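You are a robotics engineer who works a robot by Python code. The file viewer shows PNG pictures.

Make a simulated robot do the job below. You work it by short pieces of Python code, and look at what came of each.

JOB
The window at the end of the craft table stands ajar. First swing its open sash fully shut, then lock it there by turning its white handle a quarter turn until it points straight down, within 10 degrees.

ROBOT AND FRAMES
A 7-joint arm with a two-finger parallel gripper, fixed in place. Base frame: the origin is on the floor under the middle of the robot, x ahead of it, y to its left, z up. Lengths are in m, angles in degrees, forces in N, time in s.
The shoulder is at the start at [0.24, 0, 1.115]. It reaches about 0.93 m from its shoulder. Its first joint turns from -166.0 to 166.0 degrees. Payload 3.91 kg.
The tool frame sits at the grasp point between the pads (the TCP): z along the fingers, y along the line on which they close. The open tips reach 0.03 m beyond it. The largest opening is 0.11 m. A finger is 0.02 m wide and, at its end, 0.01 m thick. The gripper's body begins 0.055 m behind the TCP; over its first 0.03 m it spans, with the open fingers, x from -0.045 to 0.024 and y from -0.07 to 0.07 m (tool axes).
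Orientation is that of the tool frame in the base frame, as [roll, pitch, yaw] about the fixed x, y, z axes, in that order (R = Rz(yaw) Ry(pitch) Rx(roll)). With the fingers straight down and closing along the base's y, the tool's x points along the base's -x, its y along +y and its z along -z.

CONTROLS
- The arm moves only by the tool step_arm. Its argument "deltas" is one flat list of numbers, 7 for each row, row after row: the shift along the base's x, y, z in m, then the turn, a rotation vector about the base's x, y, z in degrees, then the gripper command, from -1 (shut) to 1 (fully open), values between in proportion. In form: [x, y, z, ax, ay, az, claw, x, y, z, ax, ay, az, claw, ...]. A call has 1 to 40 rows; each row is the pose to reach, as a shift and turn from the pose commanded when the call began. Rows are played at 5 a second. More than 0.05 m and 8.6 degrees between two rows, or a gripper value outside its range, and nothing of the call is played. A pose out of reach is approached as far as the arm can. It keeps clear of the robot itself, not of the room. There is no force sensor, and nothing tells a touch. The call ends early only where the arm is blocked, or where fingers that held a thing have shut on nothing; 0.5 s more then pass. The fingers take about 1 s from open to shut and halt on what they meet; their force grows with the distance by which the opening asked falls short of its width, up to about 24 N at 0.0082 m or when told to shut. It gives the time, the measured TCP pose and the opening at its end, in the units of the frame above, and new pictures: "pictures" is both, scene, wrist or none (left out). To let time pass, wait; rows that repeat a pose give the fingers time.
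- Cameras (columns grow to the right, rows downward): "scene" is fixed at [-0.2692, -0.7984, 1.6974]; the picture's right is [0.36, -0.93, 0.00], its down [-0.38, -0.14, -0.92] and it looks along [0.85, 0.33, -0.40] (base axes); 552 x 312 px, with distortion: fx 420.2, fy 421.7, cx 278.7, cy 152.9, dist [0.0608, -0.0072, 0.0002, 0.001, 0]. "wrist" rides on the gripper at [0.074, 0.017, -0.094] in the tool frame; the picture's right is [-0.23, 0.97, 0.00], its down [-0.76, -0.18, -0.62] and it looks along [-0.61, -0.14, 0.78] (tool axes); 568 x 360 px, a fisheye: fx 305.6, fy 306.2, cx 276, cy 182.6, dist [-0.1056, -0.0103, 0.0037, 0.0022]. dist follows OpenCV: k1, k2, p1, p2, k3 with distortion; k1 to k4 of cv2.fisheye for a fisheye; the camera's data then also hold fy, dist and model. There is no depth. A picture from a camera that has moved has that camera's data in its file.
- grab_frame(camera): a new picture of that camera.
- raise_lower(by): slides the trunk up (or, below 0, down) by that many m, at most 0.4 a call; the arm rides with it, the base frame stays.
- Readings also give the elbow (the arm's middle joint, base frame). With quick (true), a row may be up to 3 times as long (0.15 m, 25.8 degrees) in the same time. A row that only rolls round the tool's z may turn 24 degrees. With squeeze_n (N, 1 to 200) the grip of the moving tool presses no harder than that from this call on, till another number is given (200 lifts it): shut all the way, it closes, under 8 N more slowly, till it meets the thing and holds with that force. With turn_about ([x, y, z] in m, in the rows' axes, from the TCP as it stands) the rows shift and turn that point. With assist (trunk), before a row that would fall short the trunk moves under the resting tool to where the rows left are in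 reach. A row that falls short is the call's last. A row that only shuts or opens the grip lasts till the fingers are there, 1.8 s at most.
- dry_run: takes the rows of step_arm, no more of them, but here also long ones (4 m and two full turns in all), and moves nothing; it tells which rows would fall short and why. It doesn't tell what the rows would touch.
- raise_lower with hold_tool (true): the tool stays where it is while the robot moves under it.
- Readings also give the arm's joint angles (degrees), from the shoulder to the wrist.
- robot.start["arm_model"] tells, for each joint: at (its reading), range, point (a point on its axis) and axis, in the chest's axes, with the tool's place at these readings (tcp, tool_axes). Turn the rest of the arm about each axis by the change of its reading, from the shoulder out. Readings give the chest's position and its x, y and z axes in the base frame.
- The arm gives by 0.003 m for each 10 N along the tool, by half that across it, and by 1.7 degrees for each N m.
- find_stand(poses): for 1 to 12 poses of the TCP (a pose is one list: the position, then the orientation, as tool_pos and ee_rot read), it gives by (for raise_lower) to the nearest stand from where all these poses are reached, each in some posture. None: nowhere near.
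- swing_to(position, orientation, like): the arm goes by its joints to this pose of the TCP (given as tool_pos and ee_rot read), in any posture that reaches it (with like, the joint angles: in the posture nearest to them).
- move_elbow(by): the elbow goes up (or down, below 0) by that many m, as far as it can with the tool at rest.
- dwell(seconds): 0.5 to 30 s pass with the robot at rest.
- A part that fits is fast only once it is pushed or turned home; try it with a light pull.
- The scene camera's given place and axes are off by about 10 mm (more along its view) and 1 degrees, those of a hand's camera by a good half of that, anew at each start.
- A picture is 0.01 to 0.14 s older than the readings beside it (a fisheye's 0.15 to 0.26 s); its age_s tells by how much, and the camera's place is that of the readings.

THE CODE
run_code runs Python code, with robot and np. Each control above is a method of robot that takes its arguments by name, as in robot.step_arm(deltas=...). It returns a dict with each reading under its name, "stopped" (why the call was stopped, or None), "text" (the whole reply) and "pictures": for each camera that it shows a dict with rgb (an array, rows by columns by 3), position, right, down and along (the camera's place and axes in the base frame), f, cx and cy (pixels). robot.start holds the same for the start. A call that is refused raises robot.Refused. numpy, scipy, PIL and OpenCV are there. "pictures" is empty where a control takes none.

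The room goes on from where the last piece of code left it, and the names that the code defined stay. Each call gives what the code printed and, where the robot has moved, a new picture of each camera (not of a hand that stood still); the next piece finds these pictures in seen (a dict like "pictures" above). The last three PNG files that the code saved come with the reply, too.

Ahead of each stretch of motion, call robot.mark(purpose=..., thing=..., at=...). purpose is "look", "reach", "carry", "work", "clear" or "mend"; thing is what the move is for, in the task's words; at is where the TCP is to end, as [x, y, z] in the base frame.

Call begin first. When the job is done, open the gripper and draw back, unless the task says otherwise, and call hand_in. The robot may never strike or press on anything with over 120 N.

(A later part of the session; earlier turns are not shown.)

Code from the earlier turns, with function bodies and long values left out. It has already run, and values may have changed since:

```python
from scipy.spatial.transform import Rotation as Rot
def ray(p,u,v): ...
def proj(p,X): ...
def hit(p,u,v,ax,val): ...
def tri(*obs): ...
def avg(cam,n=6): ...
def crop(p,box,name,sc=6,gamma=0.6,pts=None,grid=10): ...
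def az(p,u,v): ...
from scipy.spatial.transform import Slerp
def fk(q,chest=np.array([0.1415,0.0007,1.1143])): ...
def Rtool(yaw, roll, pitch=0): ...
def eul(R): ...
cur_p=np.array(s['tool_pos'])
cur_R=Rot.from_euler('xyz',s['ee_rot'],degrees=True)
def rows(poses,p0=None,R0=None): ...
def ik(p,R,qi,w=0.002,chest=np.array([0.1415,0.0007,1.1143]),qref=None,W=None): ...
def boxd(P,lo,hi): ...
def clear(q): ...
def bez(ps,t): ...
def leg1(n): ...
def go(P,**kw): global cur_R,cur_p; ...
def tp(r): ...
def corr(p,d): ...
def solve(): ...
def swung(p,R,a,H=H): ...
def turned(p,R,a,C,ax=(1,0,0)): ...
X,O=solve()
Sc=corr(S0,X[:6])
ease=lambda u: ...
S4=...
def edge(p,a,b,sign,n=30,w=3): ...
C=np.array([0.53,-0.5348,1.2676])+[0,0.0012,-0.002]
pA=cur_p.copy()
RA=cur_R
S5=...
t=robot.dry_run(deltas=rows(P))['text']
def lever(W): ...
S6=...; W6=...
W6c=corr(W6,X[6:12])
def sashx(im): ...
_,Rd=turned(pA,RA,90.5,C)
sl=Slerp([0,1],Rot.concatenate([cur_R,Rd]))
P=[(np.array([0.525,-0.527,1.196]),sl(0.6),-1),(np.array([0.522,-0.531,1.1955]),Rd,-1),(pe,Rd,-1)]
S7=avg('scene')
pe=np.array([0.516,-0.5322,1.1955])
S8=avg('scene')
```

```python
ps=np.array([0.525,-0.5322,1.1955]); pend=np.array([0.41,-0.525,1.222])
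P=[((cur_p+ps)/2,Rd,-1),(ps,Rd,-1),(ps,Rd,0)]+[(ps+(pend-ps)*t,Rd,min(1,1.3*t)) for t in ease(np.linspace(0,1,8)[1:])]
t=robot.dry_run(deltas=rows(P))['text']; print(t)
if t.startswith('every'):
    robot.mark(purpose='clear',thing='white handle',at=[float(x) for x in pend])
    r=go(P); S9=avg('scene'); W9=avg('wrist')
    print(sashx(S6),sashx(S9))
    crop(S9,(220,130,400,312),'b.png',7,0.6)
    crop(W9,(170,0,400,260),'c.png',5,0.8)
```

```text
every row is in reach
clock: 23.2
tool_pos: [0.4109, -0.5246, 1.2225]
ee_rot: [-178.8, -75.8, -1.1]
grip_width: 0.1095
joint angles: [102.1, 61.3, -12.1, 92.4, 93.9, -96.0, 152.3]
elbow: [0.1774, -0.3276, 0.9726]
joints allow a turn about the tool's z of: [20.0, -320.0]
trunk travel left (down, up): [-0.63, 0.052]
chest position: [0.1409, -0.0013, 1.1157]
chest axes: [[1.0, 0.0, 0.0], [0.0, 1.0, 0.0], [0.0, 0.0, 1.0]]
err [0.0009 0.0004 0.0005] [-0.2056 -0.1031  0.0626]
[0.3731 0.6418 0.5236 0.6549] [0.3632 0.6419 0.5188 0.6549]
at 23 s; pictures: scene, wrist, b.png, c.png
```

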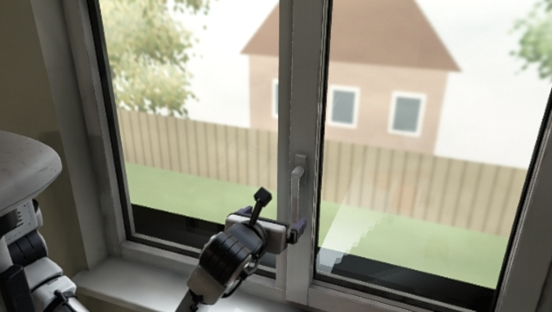

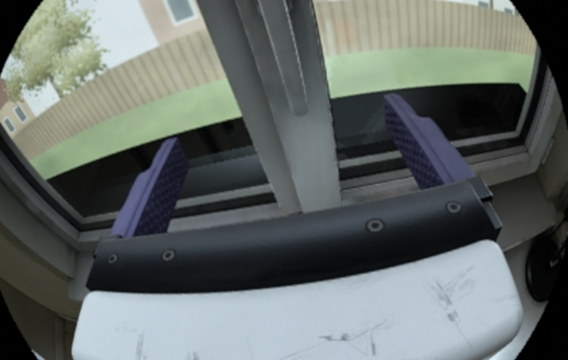

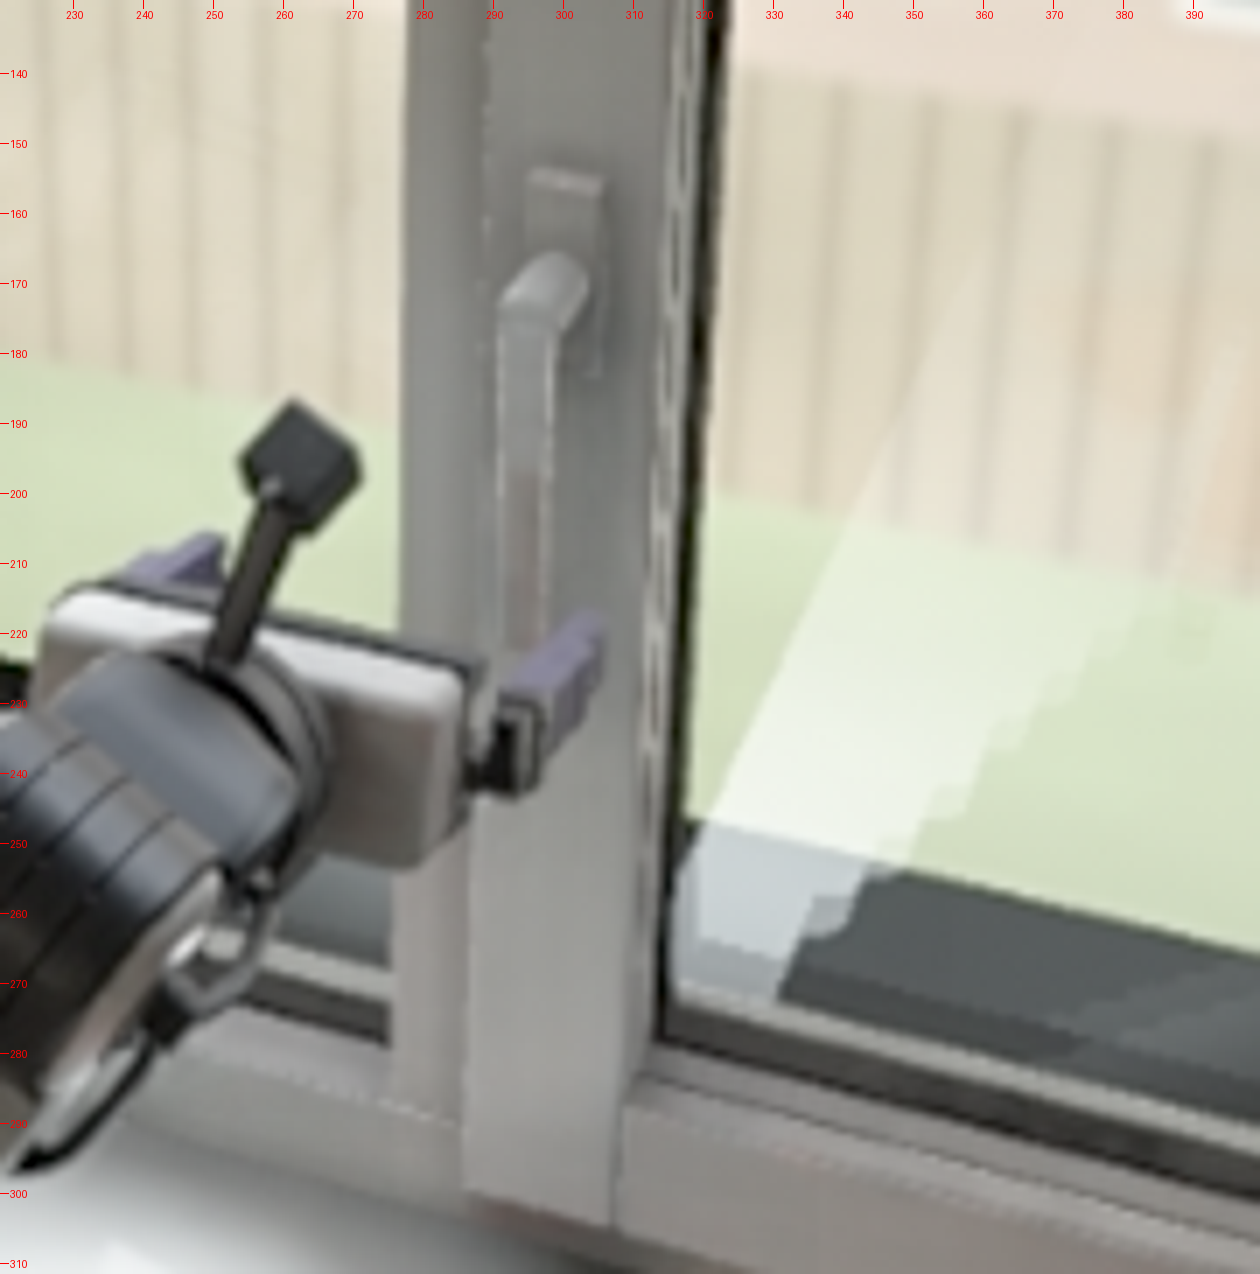

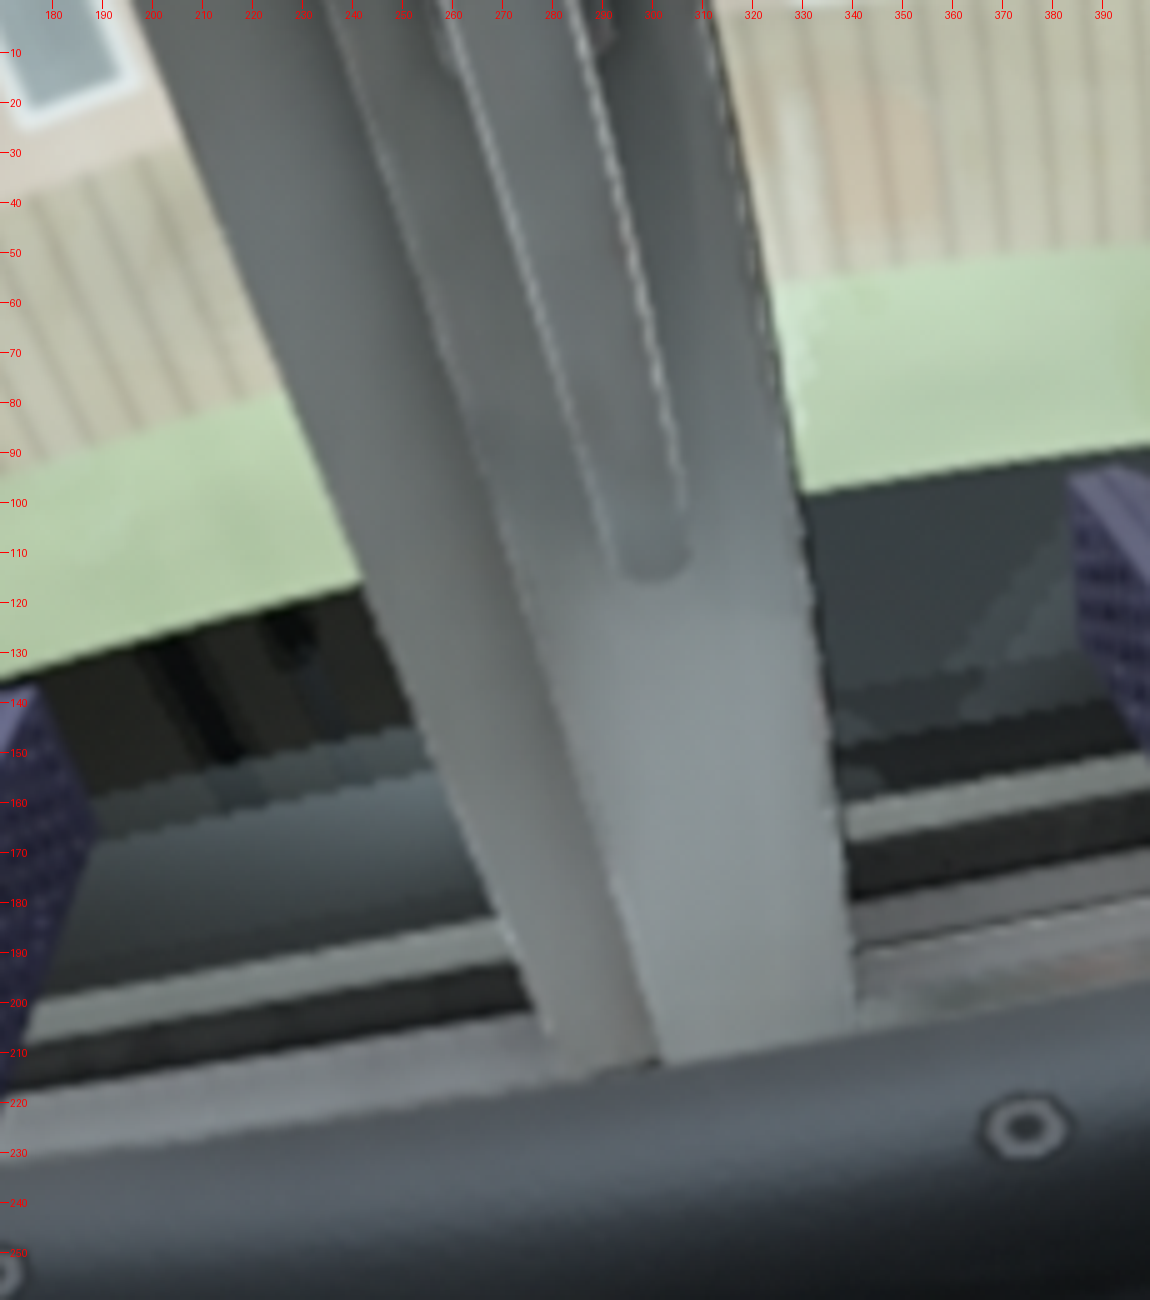

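```python
W9c=corr(W9,X[6:12])
for name,uvs,x in [('left',[(260,4),(276,58),(292,110)],.531),('right',[(285,2),(297,52),(306,98)],.531),('stileR',[(311,5),(322,63),(334,145)],.577),('stileL',[(241,20),(262,80),(292,175)],.577)]:
    Q=np.array([hit(W9c,*uv,0,x) for uv in uvs]); k=np.polyfit(Q[:,2],Q[:,1],1); print(name,np.degrees(np.arctan(k[0])))
```

```text
left 0.8274039747237418
right -0.9076798636150204
stileR -0.1916086254486215
stileL 0.12443449170869737
at 23 s; pictures: none, as the robot has not moved
```

Request:
hand_in()

```text
Handed in.
```

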